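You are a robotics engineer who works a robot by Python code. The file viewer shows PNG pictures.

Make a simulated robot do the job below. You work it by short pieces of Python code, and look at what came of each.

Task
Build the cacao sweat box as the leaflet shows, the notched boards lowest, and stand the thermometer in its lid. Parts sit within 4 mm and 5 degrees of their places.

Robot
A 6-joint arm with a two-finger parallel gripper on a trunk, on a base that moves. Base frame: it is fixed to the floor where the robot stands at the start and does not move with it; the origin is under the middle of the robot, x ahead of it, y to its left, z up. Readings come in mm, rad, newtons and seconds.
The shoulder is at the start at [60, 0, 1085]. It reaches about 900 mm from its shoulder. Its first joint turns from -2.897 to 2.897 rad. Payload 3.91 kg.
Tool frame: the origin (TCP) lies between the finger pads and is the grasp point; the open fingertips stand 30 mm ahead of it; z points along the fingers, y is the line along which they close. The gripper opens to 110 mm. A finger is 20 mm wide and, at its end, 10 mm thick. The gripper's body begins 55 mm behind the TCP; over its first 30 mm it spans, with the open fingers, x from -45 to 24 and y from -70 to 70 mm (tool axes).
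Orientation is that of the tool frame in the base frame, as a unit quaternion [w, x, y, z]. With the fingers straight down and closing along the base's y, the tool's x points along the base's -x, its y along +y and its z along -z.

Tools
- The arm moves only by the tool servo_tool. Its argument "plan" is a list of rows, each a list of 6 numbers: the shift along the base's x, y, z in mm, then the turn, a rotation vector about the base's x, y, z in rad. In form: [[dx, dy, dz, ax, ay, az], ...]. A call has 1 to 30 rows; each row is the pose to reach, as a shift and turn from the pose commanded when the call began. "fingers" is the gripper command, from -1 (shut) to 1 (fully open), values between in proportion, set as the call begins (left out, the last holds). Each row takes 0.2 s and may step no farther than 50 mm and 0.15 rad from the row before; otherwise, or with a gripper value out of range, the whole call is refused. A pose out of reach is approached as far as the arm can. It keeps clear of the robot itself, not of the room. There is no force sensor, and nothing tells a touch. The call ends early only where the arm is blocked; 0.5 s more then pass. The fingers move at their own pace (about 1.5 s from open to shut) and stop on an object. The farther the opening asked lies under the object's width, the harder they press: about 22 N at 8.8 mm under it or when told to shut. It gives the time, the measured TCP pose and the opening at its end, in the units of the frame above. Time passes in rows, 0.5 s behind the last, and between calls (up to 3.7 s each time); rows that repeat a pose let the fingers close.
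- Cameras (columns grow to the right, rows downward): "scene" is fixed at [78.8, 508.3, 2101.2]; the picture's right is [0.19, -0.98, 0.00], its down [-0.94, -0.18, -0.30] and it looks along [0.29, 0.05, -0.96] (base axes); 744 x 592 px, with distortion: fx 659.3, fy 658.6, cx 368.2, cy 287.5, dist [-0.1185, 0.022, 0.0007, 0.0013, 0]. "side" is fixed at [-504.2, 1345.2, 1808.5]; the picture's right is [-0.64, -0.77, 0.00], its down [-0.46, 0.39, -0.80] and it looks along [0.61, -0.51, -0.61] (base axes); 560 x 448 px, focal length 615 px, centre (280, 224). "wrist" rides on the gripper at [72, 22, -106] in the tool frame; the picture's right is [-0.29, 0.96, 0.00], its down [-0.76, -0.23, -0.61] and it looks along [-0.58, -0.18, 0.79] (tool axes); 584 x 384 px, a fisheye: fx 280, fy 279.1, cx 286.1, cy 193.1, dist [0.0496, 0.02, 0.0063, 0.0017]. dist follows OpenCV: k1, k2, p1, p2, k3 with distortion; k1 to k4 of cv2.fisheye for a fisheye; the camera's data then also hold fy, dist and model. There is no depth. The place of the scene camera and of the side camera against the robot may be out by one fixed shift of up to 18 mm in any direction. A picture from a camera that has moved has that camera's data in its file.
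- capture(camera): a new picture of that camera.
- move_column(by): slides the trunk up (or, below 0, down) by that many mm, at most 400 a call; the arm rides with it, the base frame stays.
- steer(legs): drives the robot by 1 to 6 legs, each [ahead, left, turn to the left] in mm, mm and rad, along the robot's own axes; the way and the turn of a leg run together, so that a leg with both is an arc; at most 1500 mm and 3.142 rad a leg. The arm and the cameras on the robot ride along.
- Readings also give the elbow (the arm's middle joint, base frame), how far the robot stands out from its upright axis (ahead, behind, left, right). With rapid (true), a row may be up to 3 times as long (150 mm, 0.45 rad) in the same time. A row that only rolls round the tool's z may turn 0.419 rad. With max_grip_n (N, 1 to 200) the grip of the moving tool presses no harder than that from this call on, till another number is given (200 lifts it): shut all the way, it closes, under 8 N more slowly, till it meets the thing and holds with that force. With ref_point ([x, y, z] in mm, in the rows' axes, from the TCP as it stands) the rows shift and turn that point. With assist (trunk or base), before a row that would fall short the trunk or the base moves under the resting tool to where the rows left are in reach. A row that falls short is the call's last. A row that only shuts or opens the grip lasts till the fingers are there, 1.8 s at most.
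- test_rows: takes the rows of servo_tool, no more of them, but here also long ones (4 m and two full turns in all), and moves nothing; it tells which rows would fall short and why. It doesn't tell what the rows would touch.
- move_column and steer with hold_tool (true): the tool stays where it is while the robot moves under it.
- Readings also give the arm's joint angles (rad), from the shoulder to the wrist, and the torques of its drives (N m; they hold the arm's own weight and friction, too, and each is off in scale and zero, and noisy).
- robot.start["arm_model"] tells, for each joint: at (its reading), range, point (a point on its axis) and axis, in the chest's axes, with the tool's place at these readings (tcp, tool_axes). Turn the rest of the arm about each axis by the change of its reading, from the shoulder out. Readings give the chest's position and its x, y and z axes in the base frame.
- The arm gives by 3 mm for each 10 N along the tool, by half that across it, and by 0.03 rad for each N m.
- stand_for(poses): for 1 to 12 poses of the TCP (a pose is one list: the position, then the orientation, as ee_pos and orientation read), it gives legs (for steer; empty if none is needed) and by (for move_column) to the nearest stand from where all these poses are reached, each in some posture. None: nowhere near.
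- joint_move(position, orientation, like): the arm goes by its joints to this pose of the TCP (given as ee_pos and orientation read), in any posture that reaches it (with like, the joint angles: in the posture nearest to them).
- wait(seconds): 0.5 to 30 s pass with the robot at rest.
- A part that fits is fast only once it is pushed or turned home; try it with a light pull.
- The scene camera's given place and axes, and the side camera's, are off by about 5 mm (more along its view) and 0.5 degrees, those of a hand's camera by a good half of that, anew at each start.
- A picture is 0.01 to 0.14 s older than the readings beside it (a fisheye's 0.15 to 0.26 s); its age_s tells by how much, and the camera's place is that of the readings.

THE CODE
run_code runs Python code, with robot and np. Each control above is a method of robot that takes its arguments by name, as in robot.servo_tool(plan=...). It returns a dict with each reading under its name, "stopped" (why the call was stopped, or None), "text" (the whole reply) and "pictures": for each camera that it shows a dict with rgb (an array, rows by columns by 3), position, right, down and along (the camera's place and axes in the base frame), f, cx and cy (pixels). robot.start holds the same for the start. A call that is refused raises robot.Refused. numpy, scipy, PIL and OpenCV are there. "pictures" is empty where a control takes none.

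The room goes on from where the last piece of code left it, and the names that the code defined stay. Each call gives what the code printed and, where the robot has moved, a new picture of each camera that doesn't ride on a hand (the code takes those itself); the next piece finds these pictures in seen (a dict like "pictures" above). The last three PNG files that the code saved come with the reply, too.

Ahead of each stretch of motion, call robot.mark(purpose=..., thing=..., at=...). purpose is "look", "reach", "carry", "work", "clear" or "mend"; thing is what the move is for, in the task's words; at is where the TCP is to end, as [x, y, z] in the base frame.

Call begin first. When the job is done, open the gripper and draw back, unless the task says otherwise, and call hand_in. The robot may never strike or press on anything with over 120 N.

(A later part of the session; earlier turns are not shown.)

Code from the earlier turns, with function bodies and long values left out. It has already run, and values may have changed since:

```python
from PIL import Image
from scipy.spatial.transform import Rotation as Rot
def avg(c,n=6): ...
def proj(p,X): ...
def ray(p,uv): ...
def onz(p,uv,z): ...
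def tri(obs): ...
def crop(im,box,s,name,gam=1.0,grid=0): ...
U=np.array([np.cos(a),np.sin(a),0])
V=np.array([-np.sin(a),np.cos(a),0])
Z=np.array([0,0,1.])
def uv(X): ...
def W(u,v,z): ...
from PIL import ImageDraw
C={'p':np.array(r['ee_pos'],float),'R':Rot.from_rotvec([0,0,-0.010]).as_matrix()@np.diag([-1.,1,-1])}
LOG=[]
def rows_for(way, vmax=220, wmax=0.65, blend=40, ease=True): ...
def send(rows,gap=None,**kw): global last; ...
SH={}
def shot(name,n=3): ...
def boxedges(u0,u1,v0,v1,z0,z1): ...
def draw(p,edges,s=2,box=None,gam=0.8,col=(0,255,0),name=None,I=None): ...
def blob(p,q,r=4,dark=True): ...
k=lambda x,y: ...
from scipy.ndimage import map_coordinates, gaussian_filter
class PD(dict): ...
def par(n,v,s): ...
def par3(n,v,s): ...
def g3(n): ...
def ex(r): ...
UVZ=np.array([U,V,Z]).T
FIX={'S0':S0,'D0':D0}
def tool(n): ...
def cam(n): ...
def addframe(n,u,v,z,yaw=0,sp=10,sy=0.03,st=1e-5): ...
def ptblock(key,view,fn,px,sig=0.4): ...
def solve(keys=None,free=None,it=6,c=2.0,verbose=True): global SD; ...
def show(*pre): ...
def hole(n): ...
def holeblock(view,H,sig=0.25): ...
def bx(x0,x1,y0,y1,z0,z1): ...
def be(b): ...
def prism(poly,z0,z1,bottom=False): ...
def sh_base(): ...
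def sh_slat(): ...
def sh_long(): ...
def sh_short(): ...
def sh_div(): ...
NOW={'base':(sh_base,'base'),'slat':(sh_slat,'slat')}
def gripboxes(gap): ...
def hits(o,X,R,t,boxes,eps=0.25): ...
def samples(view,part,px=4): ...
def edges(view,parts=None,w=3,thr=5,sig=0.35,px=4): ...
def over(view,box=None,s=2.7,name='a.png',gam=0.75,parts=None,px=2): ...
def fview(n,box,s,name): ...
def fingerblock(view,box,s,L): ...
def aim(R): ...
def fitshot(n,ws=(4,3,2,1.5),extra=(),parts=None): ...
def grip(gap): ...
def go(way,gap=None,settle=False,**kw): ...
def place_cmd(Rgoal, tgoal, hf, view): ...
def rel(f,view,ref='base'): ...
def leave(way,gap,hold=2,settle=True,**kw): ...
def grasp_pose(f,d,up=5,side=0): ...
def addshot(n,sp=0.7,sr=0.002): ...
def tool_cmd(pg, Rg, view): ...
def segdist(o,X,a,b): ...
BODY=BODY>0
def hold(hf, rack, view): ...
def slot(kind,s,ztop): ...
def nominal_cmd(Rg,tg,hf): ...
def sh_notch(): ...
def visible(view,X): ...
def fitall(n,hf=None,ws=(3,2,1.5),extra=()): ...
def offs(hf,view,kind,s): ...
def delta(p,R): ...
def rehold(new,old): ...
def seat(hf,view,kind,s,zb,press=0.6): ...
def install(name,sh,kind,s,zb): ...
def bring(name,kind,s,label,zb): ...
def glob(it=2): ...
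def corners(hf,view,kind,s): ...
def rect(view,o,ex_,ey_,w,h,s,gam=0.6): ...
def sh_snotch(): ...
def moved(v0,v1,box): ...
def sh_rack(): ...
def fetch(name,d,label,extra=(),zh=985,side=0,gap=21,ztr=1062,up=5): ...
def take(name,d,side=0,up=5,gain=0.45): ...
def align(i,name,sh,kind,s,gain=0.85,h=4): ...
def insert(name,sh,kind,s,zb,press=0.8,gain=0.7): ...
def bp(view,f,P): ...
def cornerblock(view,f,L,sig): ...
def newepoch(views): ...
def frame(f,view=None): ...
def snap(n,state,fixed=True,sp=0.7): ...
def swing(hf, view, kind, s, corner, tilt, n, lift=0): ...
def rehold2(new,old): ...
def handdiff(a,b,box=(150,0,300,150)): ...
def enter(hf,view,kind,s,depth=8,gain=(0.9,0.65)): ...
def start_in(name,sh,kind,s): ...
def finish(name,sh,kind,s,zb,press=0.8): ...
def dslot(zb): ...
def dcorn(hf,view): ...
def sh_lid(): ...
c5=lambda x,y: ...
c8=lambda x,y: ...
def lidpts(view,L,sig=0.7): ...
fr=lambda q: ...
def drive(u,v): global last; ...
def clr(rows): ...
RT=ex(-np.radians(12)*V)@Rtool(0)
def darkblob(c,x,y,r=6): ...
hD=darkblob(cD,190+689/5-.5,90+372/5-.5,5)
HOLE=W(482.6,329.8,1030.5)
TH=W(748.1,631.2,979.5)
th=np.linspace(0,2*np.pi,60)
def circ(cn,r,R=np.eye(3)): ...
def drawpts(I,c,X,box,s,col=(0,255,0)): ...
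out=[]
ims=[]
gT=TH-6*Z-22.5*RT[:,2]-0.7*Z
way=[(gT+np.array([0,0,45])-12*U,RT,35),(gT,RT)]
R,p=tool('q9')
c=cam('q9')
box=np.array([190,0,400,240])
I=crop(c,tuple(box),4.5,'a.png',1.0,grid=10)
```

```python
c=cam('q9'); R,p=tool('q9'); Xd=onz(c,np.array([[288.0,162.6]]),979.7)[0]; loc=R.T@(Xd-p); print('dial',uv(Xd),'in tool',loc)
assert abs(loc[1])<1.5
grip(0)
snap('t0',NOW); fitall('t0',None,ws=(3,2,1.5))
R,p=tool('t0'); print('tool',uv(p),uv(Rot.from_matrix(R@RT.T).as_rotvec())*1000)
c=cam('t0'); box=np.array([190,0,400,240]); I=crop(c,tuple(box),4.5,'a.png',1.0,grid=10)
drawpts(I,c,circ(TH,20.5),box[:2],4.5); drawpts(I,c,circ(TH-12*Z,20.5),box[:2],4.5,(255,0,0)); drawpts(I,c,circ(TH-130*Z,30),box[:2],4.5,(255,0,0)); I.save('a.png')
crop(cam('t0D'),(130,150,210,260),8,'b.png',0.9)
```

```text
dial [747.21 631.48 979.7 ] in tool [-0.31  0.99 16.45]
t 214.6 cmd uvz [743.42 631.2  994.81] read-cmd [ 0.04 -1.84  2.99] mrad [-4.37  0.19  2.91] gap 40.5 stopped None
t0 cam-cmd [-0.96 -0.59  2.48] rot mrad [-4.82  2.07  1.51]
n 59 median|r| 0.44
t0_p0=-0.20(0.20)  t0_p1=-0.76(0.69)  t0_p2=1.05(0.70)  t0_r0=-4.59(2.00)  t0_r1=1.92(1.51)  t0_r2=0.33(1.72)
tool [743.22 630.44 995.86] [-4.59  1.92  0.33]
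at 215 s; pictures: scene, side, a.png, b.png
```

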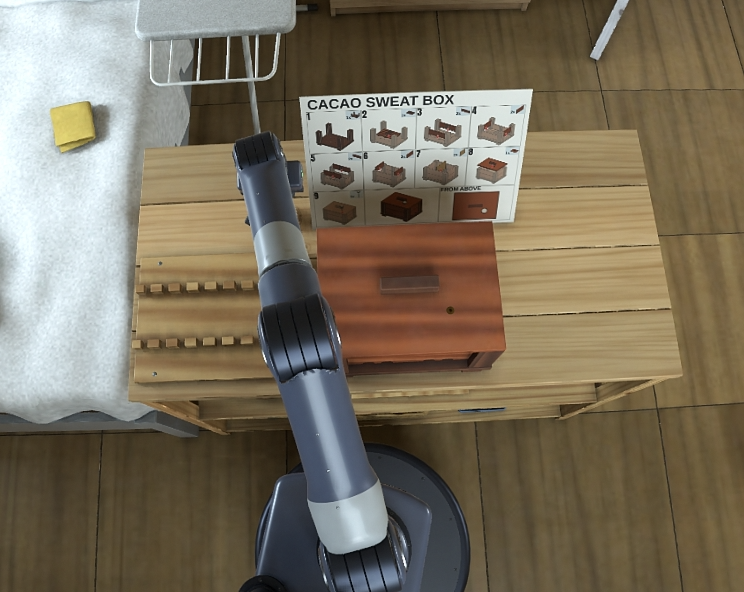

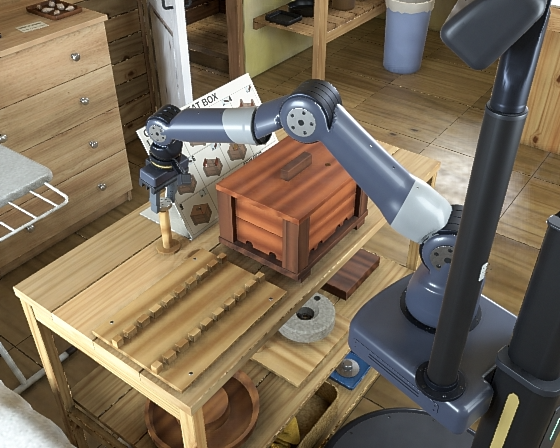

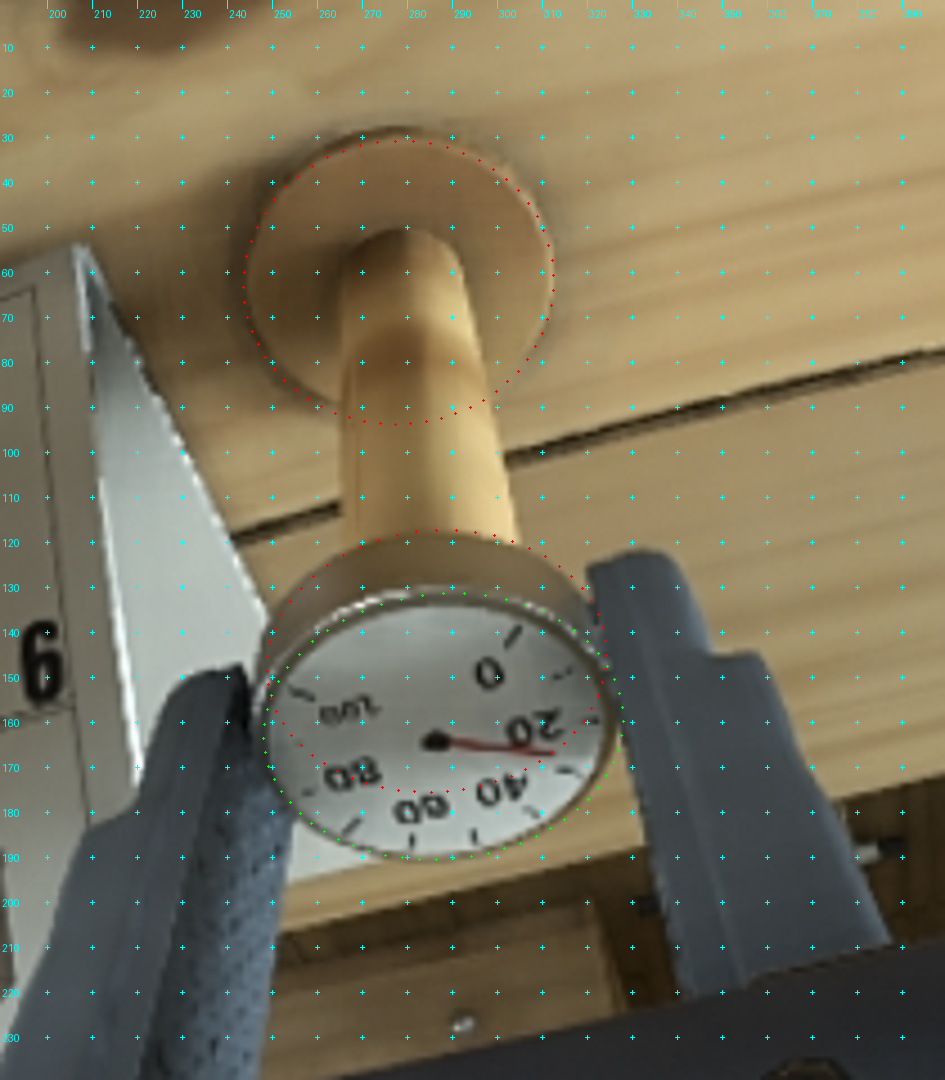

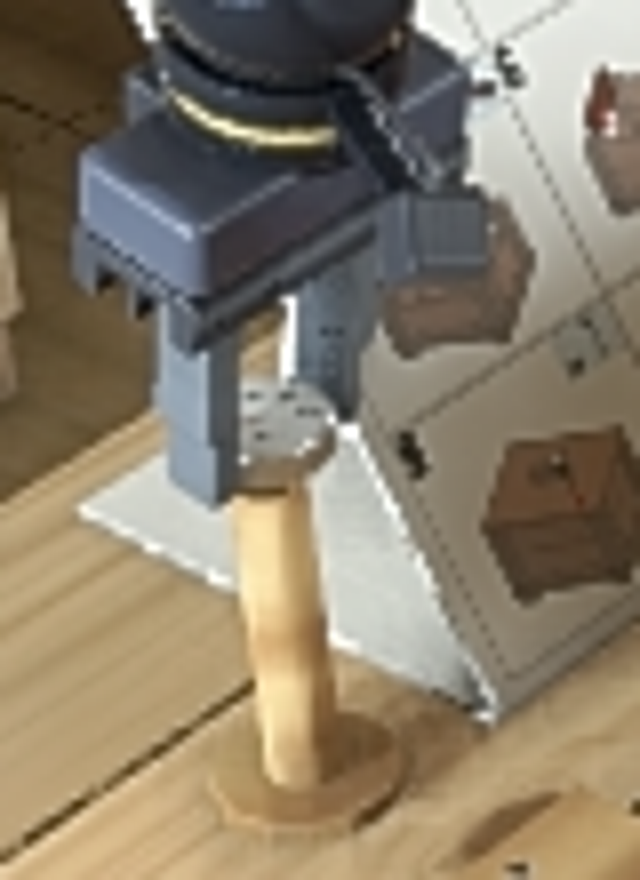

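```python
robot.mark(purpose='carry',thing='thermometer',at=(HOLE+np.array([0,0,37])-4*U).tolist())
go([(C['p']+[0,0,132],C['R'])],settle=True,vmax=100)
snap('t1',NOW); fitall('t1',None,ws=(4,3,2,1.5))
R,p=tool('t1'); print('tool',uv(p),uv(Rot.from_matrix(R@RT.T).as_rotvec())*1000)
c=cam('t1'); box=np.array([190,0,400,240]); I=crop(c,tuple(box),4.5,'a.png',1.0,grid=10)
drawpts(I,c,circ(TH-130*Z,30),box[:2],4.5,(255,0,0)); I.save('a.png')
crop(cam('t1D'),(120,130,210,260),8,'b.png',0.9,grid=10)
```

```text
t 216.9 cmd uvz [ 743.42  631.2  1126.81] read-cmd [ 0.13 -0.12  0.89] mrad [-4.59 -1.78  2.88] gap 40.5 stopped None
t1 cam-cmd [-1.75  0.83  2.38] rot mrad [-3.96  2.09  1.8 ]
Traceback (most recent call last):
  File "code92", line 3, in <module>
    snap('t1',NOW); fitall('t1',None,ws=(4,3,2,1.5))
                    ~~~~~~^^^^^^^^^^^^^^^^^^^^^^^^^^
  File "code30", line 30, in fitall
    solve(keys=lambda k:k[1] in vs,free=lambda q:q.startswith((n+'_',)+ex_),it=3,verbose=w==ws[-1])
    ~~~~~^^^^^^^^^^^^^^^^^^^^^^^^^^^^^^^^^^^^^^^^^^^^^^^^^^^^^^^^^^^^^^^^^^^^^^^^^^^^^^^^^^^^^^^^^^
  File "code13", line 57, in solve
    tot=np.concatenate(tot)
ValueError: need at least one array to concatenate
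at 217 s; pictures: scene, side
```

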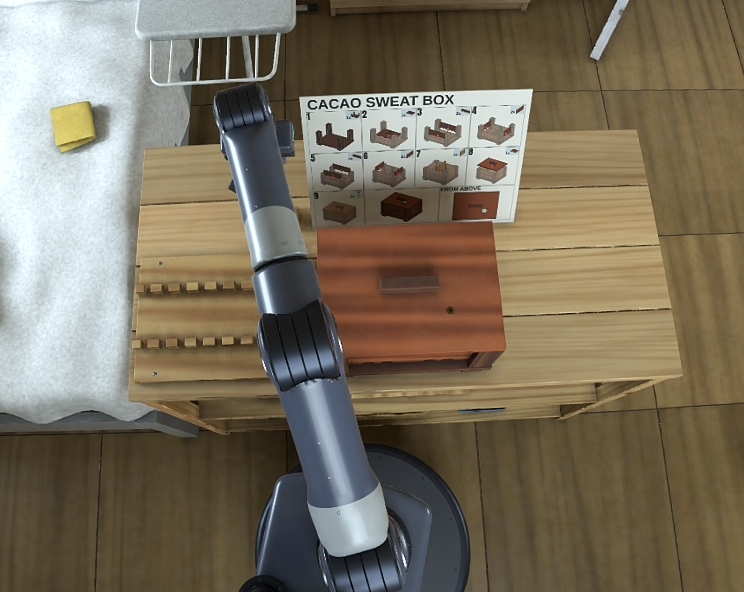

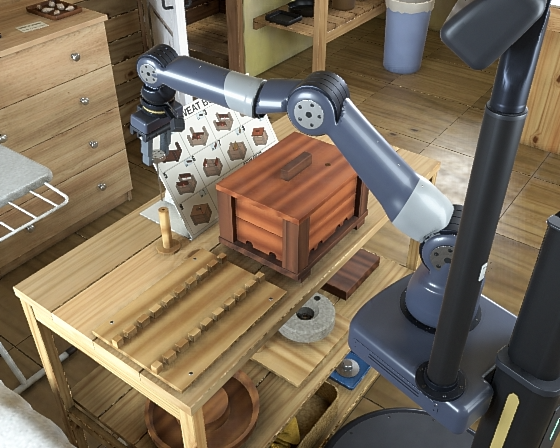

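```python
c=cam('t1'); box=np.array([220,0,360,200]); I=crop(c,tuple(box),5.5,'a.png',1.0,grid=10)
drawpts(I,c,circ(TH-130*Z,30),box[:2],5.5,(255,0,0)); I.save('a.png')
FIX['t1D']=avg('side',12)
crop(cam('t1D'),(130,135,200,230),11,'b.png',1.0,grid=10)
```

```text
at 217 s; pictures: a.png, b.png
```

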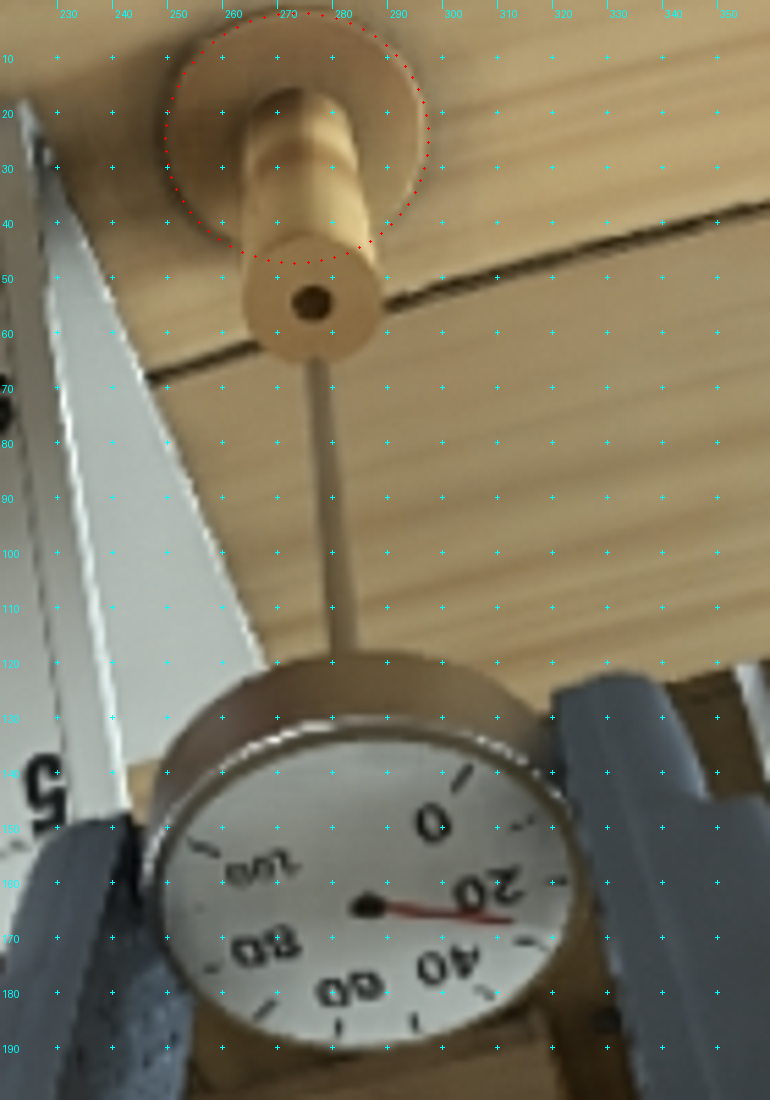

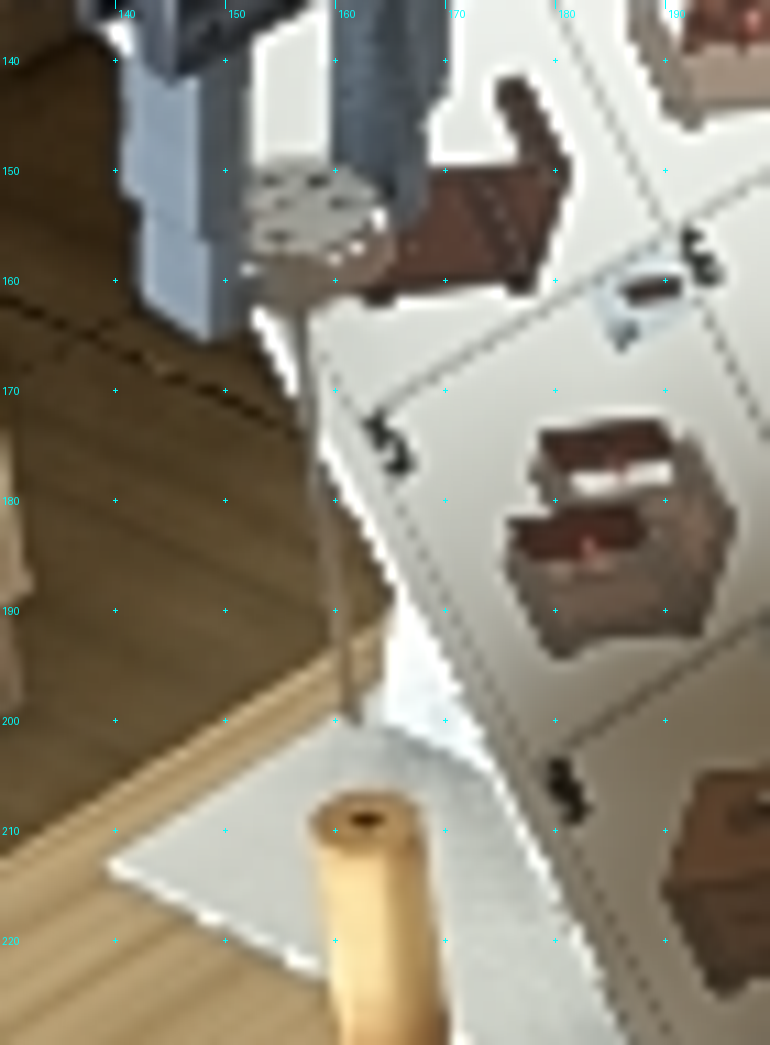

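```python
cW,cD=cam('t1'),cam('t1D')
crop(cW,(262,40,292,80),24,'a.png',1.0,grid=5); crop(cD,(152,190,172,215),36,'b.png',1.0,grid=5)
hw=darkblob(cW,276.4,54.5,7); hd=darkblob(cD,162.8,209,3); print(hw,hd)
Xh,e=tri([(cW,hw),(cD,hd)]); print('holder hole',uv(Xh),e)
Xt,e=tri([(cW,np.array([277.1,64.6])),(cD,np.array([161.8,200.3]))]); print('tip',uv(Xt),e)
R,p=tool('t1'); print('tool',uv(p)); Xd=onz(cW,np.array([[286.4,164.3]]),p[2]-16.1)[0]; print('dial',uv(Xd)); print(uv(Xt-Xd), R.T@(Xt-p))
print(g3('t1_p'),g3('t1_r'),g3('gR'),g3('mT'),g3('mR'))
```

```text
[276.5   54.68] [162.68 208.83]
holder hole [746.82 631.69 960.86] [array([0.2, 0.1]), array([0.1, 0. ])]
tip [746.43 631.31 985.47] [array([0., 0.]), array([0., 0.])]
tool [ 743.07  631.18 1127.12]
dial [ 747.69  630.99 1111.02]
[  -1.26    0.32 -125.55] [ 26.05   0.73 139.27]
[-0.35 -0.02  0.31] [-0.  0.  0.] [0. 0. 0.] [-1.76 -0.71  0.22] [ 0.   -0.   -0.01]
at 217 s; pictures: a.png, b.png
```

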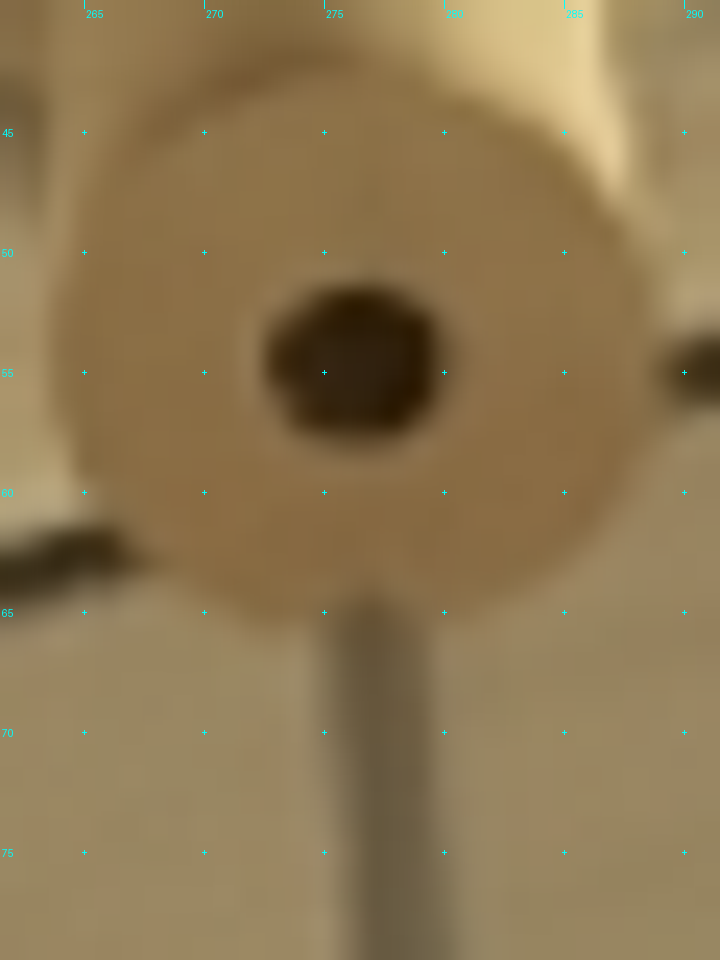

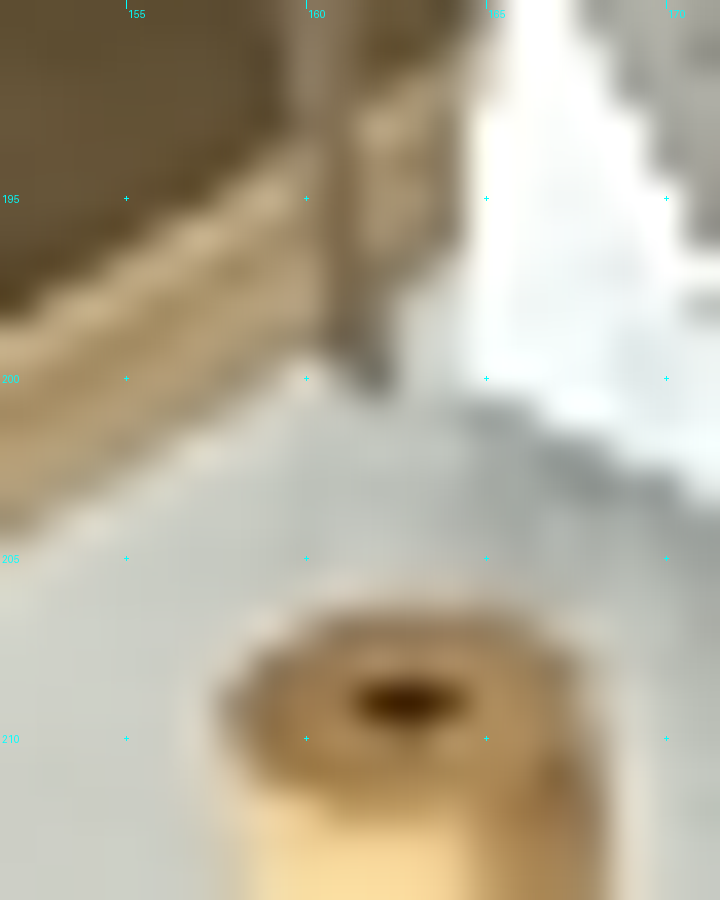

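```python
TIP=np.array([26.05,0.73,139.27]); DIAL=R.T@(Xd-p)
RI=ex(-0.006*V)@C['R']
def tcp_for(tip,Rr): return tip-Rr@TIP
way=[(tcp_for(W(700,600,1082),RI),RI,60),(tcp_for(W(490,340,1082),RI),RI,22),(tcp_for(HOLE+9*Z,RI),RI)]
rows=rows_for(way,vmax=200)
for r in rows: print(uv(C['p']+r[:3]+ex(r[3:])@C['R']@TIP).round(0))
print(robot.test_rows(plan=rows.tolist())['text'])
```

```text
[742. 628. 996.]
[ 729.  620. 1022.]
[ 711.  606. 1055.]
[ 687.  583. 1076.]
[ 662.  553. 1082.]
[ 637.  522. 1082.]
[ 612.  491. 1082.]
[ 587.  460. 1082.]
[ 562.  429. 1082.]
[ 537.  398. 1082.]
[ 512.  367. 1082.]
[ 489.  339. 1071.]
[ 484.  332. 1048.]
[ 483.  330. 1040.]
every row is in reach
at 217 s; pictures: scene, side
```

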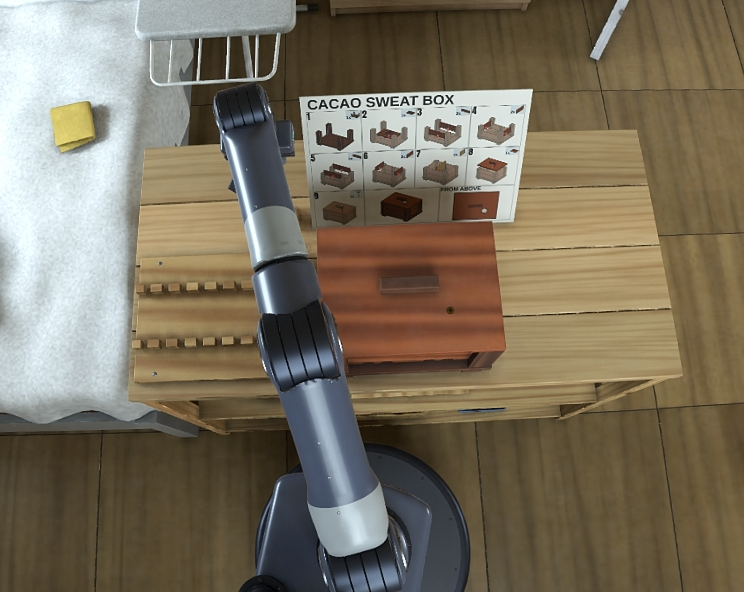

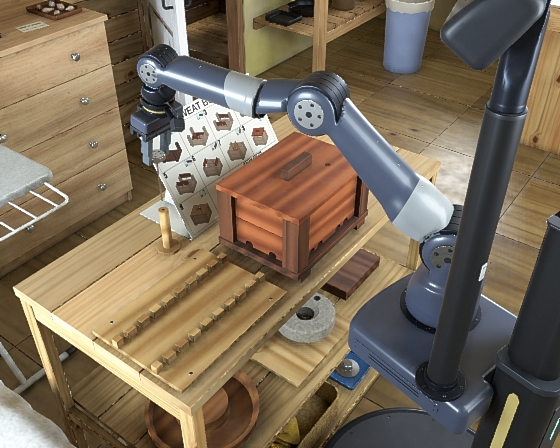

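```python
go(way,settle=True,vmax=200)
snap('t2',NOW); FIX['t2D']=avg('side',12)
fitall('t2',None,ws=(4,3,2,1.5))
R,p=tool('t2'); print('tool',uv(p),uv(Rot.from_matrix(R@RI.T).as_rotvec())*1000,'tip',uv(p+R@TIP-HOLE))
cW,cD=cam('t2'),cam('t2D')
over('t2',(0,0,584,300),2.2,'c.png')
crop(cW,(255,35,300,85),20,'a.png',1.0,grid=5); crop(cD,(305,105,350,175),14,'b.png',1.0,grid=5)
print(proj(cW,HOLE),proj(cW,p+R@TIP),proj(cD,HOLE),proj(cD,p+R@TIP))
```

```text
t 220.8 cmd uvz [ 478.28  329.07 1181.12] read-cmd [-1.07 -0.66  2.78] mrad [-0.65  3.76  3.29] gap 40.5 stopped None
t2 cam-cmd [-1.2  -0.61  2.62] rot mrad [-1.44  4.14  2.97]
n 207 median|r| 0.3
t2_p0=-1.14(0.26)  t2_p1=0.27(0.29)  t2_p2=2.32(0.22)  t2_r0=-0.82(1.12)  t2_r1=2.94(1.25)  t2_r2=3.27(0.95)
tool [ 477.13  329.34 1183.44] [-0.82  2.94  3.27] tip [-1.56  0.16 11.31]
[[276.97  61.34]] [[277.13  64.62]] [[327.29 164.4 ]] [[328.02 160.6 ]]
at 221 s; pictures: scene, side, c.png, a.png, b.png
```

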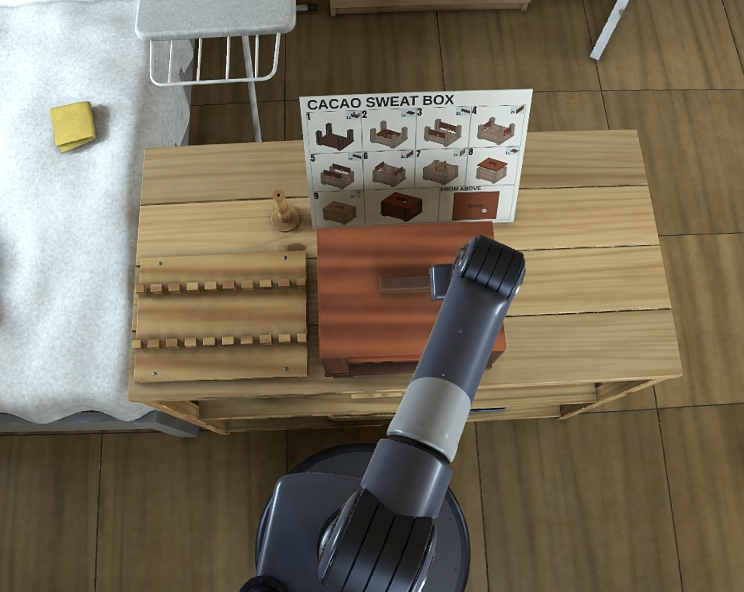

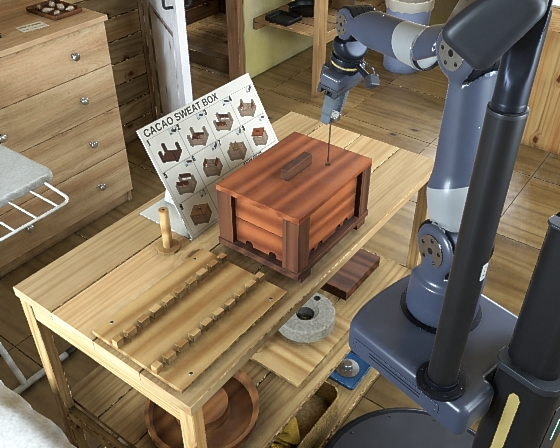

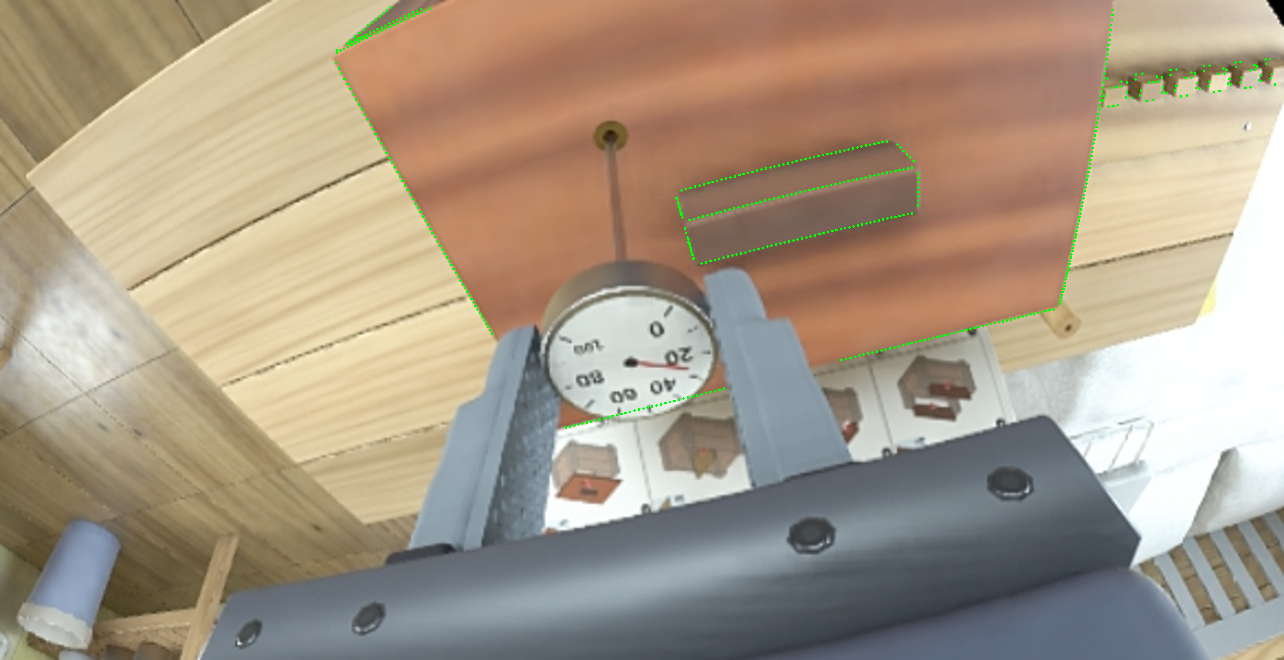

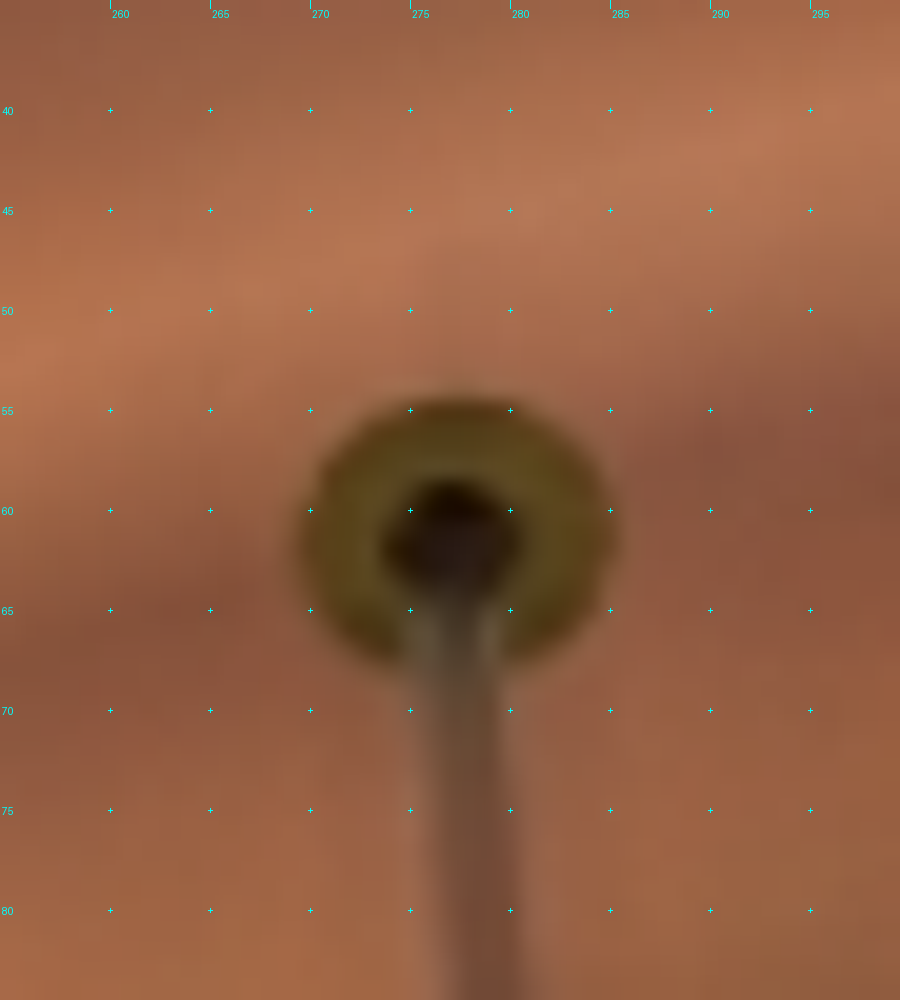

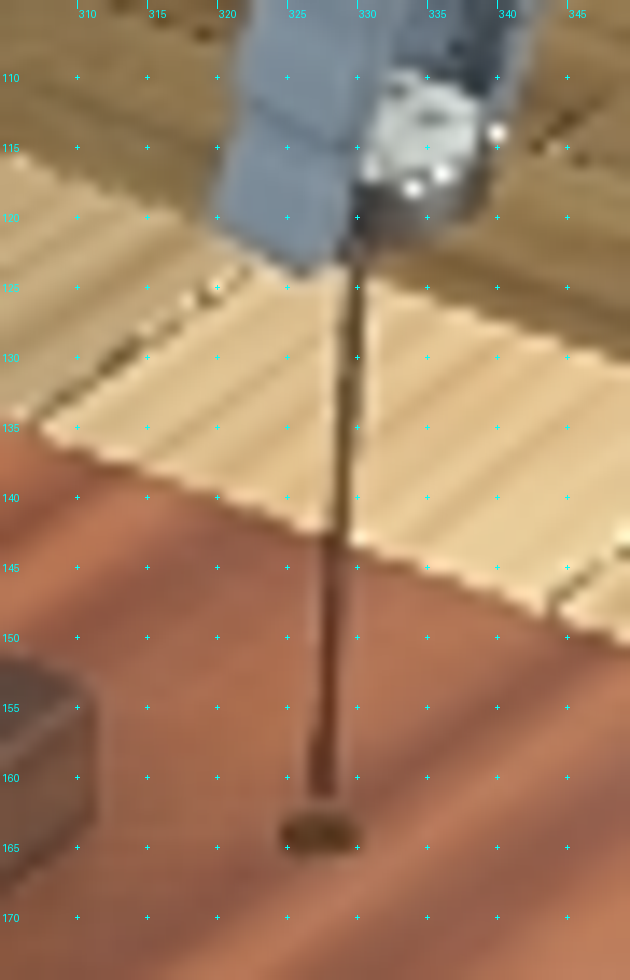

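```python
def stemline(c,rows_,xf,hw,ch=None):
    im=c['rgb'].astype(float); out=[]
    for y in rows_:
        x0=int(round(xf(y))); xs=np.arange(x0-hw,x0+hw+1); P=im[y,xs]; bg=P[0]+(P[-1]-P[0])*np.linspace(0,1,len(xs))[:,None]
        w=(bg-P)[:,0] if ch is None else (bg-P)@ch
        w=np.clip(w-0.25*w.max(),0,None); out.append(((w*xs).sum()/w.sum(),y))
    out=np.array(out); k_=np.polyfit(out[:,1],out[:,0],1); return out,k_
def plane(c,pts):
    d=ray(c,pts); n=np.linalg.svd(d)[2][-1]; return n,n@c['position']
oD,kD=stemline(cD,list(range(126,141))+list(range(145,160)),lambda y:327.4+(160-y)*0.068,3)
oW,kW=stemline(cW,range(71,114),lambda y:277.3+(y-65)*0.085,6,np.array([1,0,-0.6]))
print(np.std(oD[:,0]-np.polyval(kD,oD[:,1])),np.std(oW[:,0]-np.polyval(kW,oW[:,1])),np.polyval(kD,[160.5,164.1]),np.polyval(kW,[64.5,61.3]))
n1,d1=plane(cD,oD); n2,d2=plane(cW,oW); print(uv(n1),uv(n2))
ax=np.cross(n1,n2); ax/=ax[2]; X0=np.linalg.solve(np.array([n1,n2,Z]),[d1,d2,HOLE[2]]); print('axis',uv(ax)*1000,'at lid',uv(X0))
hD2=darkblob(cD,327.3,164.1,4); print(hD,hD2)
# ring centre in the wrist picture by its outer edge
im=cW['rgb'].astype(float)[...,0]; pts=[]
for a in np.radians(np.r_[np.arange(120,421,10)]):
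    rr=np.arange(5,11,.1); v=map_coordinates(im,[61.3+rr*np.sin(a),277.2+rr*np.cos(a)],order=1); g_=np.gradient(gaussian_filter(v,4)) if 'gaussian_filter' in globals() else np.gradient(np.convolve(v,np.ones(7)/7,'same'))
    g_[:5]=0; g_[-5:]=0; r_=rr[g_.argmax()]; pts.append((277.2+r_*np.cos(a),61.3+r_*np.sin(a)))
Xp=onz(cW,np.array(pts),HOLE[2]); A=np.c_[2*Xp[:,:2],np.ones(len(Xp))]; s_=np.linalg.lstsq(A,(Xp[:,:2]**2).sum(1),rcond=None)[0]; Hw=np.r_[s_[:2],HOLE[2]]; print('ring',uv(Hw),np.sqrt(s_[2]+s_[0]**2+s_[1]**2))
Hh,e=tri([(cW,proj(cW,Hw)[0]),(cD,hD)]); print('hole by both',uv(Hh),e)
X1=np.linalg.solve(np.array([n1,n2,Z]),[d1,d2,Hh[2]]); print('axis - hole',uv(X1-Hh))
Xt,e=tri([(cW,np.array([np.polyval(kW,64.6),64.6])),(cD,np.array([np.polyval(kD,161),161]))]); print('tip - hole',uv(Xt-Hh),e)
```

```text
0.08039515369349555 0.050235267828550645 [327.42 327.17] [277.12 276.82]
[-0.86 -0.51 -0.01] [-0.22 -0.98 -0.  ]
axis [ -14.85   -0.95 1000.  ] at lid [ 483.15  329.53 1030.5 ]
[327.37 164.07] [327.3  163.96]
ring [ 482.91  330.02 1030.5 ] 6.972641157695254
hole by both [ 482.34  330.1  1031.7 ] [array([-0.1, -0.1]), array([-0., -0.])]
axis - hole [ 0.79 -0.57  0.  ]
tip - hole [-0.08 -0.16  8.29] [array([0.3, 0.4]), array([0.2, 0.1])]
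at 221 s; pictures: none, as the robot has not moved
```

```python
R,p=tool('t2'); Xd2=p+R@DIAL; print('dial',uv(Xd2),DIAL,'axis by dial',uv((Xd2-X1)/(Xd2-X1)[2])*1000, proj(cD,Xd2))
d=W(-0.5,0.4,-10.8)
send([np.r_[d*[.8,.8,.45],0,0,0],np.r_[d*[1,1,.85],0,0,0],np.r_[d,0,0,0],np.r_[d,0,0,0]])
snap('t3',NOW); FIX['t3D']=avg('side',12)
fitall('t3',None,ws=(3,2,1.5))
R,p=tool('t3'); print('tool',uv(p),uv(Rot.from_matrix(R@RI.T).as_rotvec())*1000,'tip',uv(p+R@TIP-HOLE))
cW,cD=cam('t3'),cam('t3D')
crop(cW,(255,35,300,85),20,'a.png',0.8,grid=5); crop(cD,(305,105,350,175),14,'b.png',1.0,grid=5)
Image.fromarray(handdiff('t2','t3')).crop((220,40,360,200)).resize((840,960),Image.BICUBIC).save('c.png')
print(LOG[-2]['r']['joint torques'],LOG[-1]['r']['joint torques'])
```

```text
dial [ 481.82  329.21 1167.36] [-1.19 -0.13 16.71] axis by dial [  -9.67   -2.41 1000.  ] [[330.56 113.01]]
t 221.8 cmd uvz [ 477.78  329.47 1170.32] read-cmd [0.17 0.82 2.38] mrad [-0.88  1.78  3.27] gap 40.5 stopped None
t3 cam-cmd [-2.52  0.44  3.12] rot mrad [-3.31  5.61  1.42]
n 210 median|r| 0.31
t3_p0=0.08(0.25)  t3_p1=0.05(0.27)  t3_p2=2.10(0.21)  t3_r0=-1.84(1.07)  t3_r1=2.41(1.22)  t3_r2=2.61(0.91)
tool [ 477.86  329.52 1172.42] [-1.84  2.41  2.61] tip [-0.76  0.2   0.29]
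[0.71, -10.85, 0.64, -8.38, 0.19, -0.22, 0.0] [2.31, -11.39, 0.73, -8.07, 0.28, -0.26, -0.03]
at 222 s; pictures: scene, side, a.png, b.png, c.png
```

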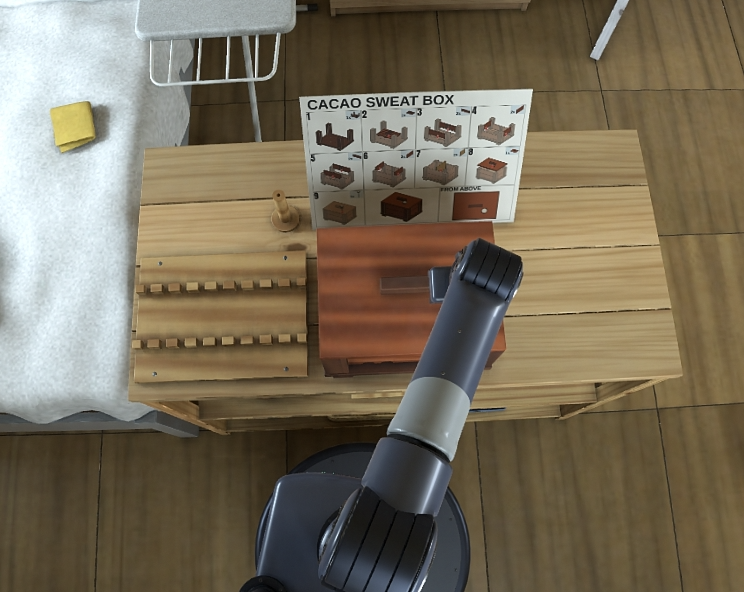

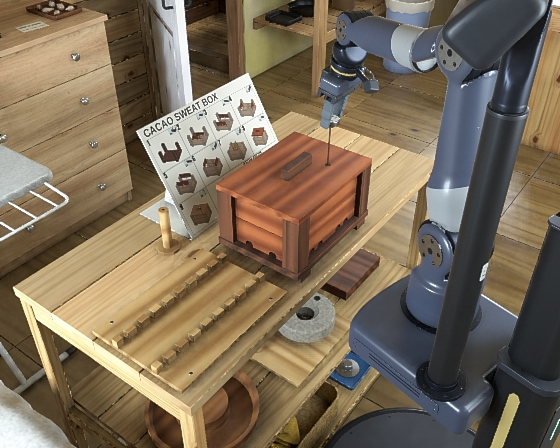

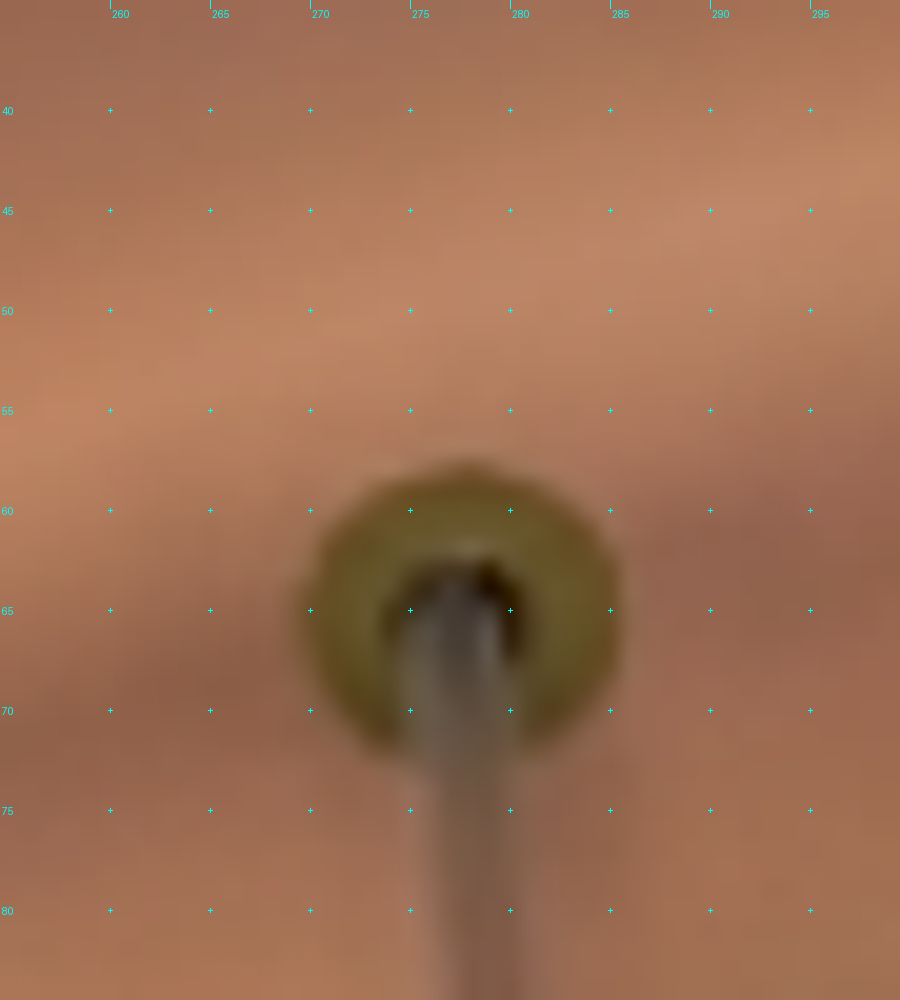

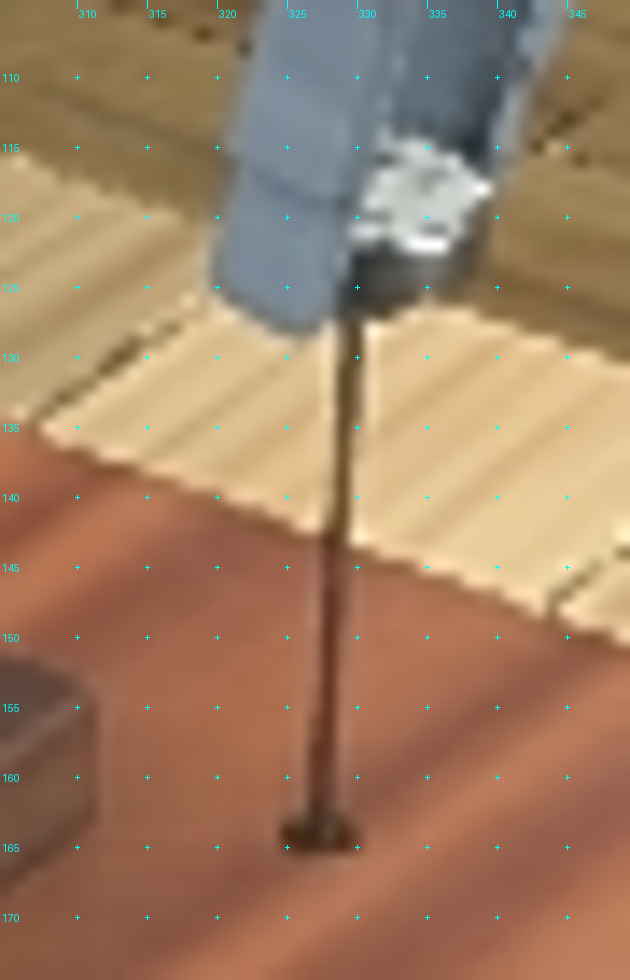

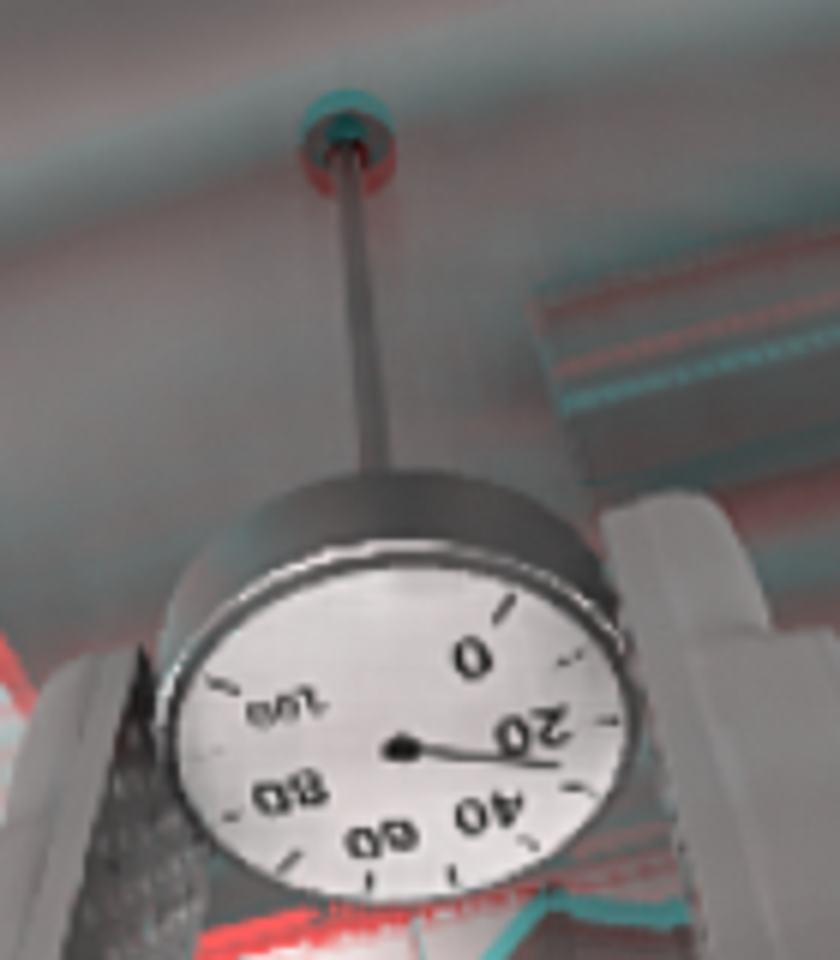

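```python
d=W(0.1,0.25,-20)
send([np.r_[d*f,0,0,0] for f in (.1,.25,.45,.7,.9,1,1)])
snap('t4',NOW); FIX['t4D']=avg('side',8)
fitall('t4',None,ws=(3,2,1.5))
R,p=tool('t4'); print('tool',uv(p),uv(Rot.from_matrix(R@RI.T).as_rotvec())*1000,'tip',uv(p+R@TIP-HOLE))
cW,cD=cam('t4'),cam('t4D')
crop(cW,(255,45,300,95),20,'a.png',0.8,grid=5); crop(cD,(305,105,350,175),14,'b.png',1.0,grid=5)
Image.fromarray(handdiff('t3','t4')).crop((220,40,360,200)).resize((840,960),Image.BICUBIC).save('c.png')
print(LOG[-2]['r']['joint torques'],LOG[-1]['r']['joint torques'])
```

```text
t 223.3 cmd uvz [ 477.88  329.72 1150.32] read-cmd [0.25 0.42 1.18] mrad [-0.65  3.76  3.29] gap 40.5 stopped None
t4 cam-cmd [-1.24 -0.03  3.02] rot mrad [-1.45  3.69  3.38]
n 220 median|r| 0.33
t4_p0=-0.45(0.23)  t4_p1=0.20(0.26)  t4_p2=3.10(0.18)  t4_r0=-0.58(1.04)  t4_r1=1.85(1.09)  t4_r2=3.42(0.86)
tool [ 477.43  329.92 1153.42] [-0.58  1.85  3.42] tip [ -1.11   0.78 -18.71]
[2.31, -11.39, 0.73, -8.07, 0.28, -0.26, -0.03] [0.48, -11.51, 1.02, -9.37, 0.19, -0.13, -0.05]
at 223 s; pictures: scene, side, a.png, b.png, c.png
```

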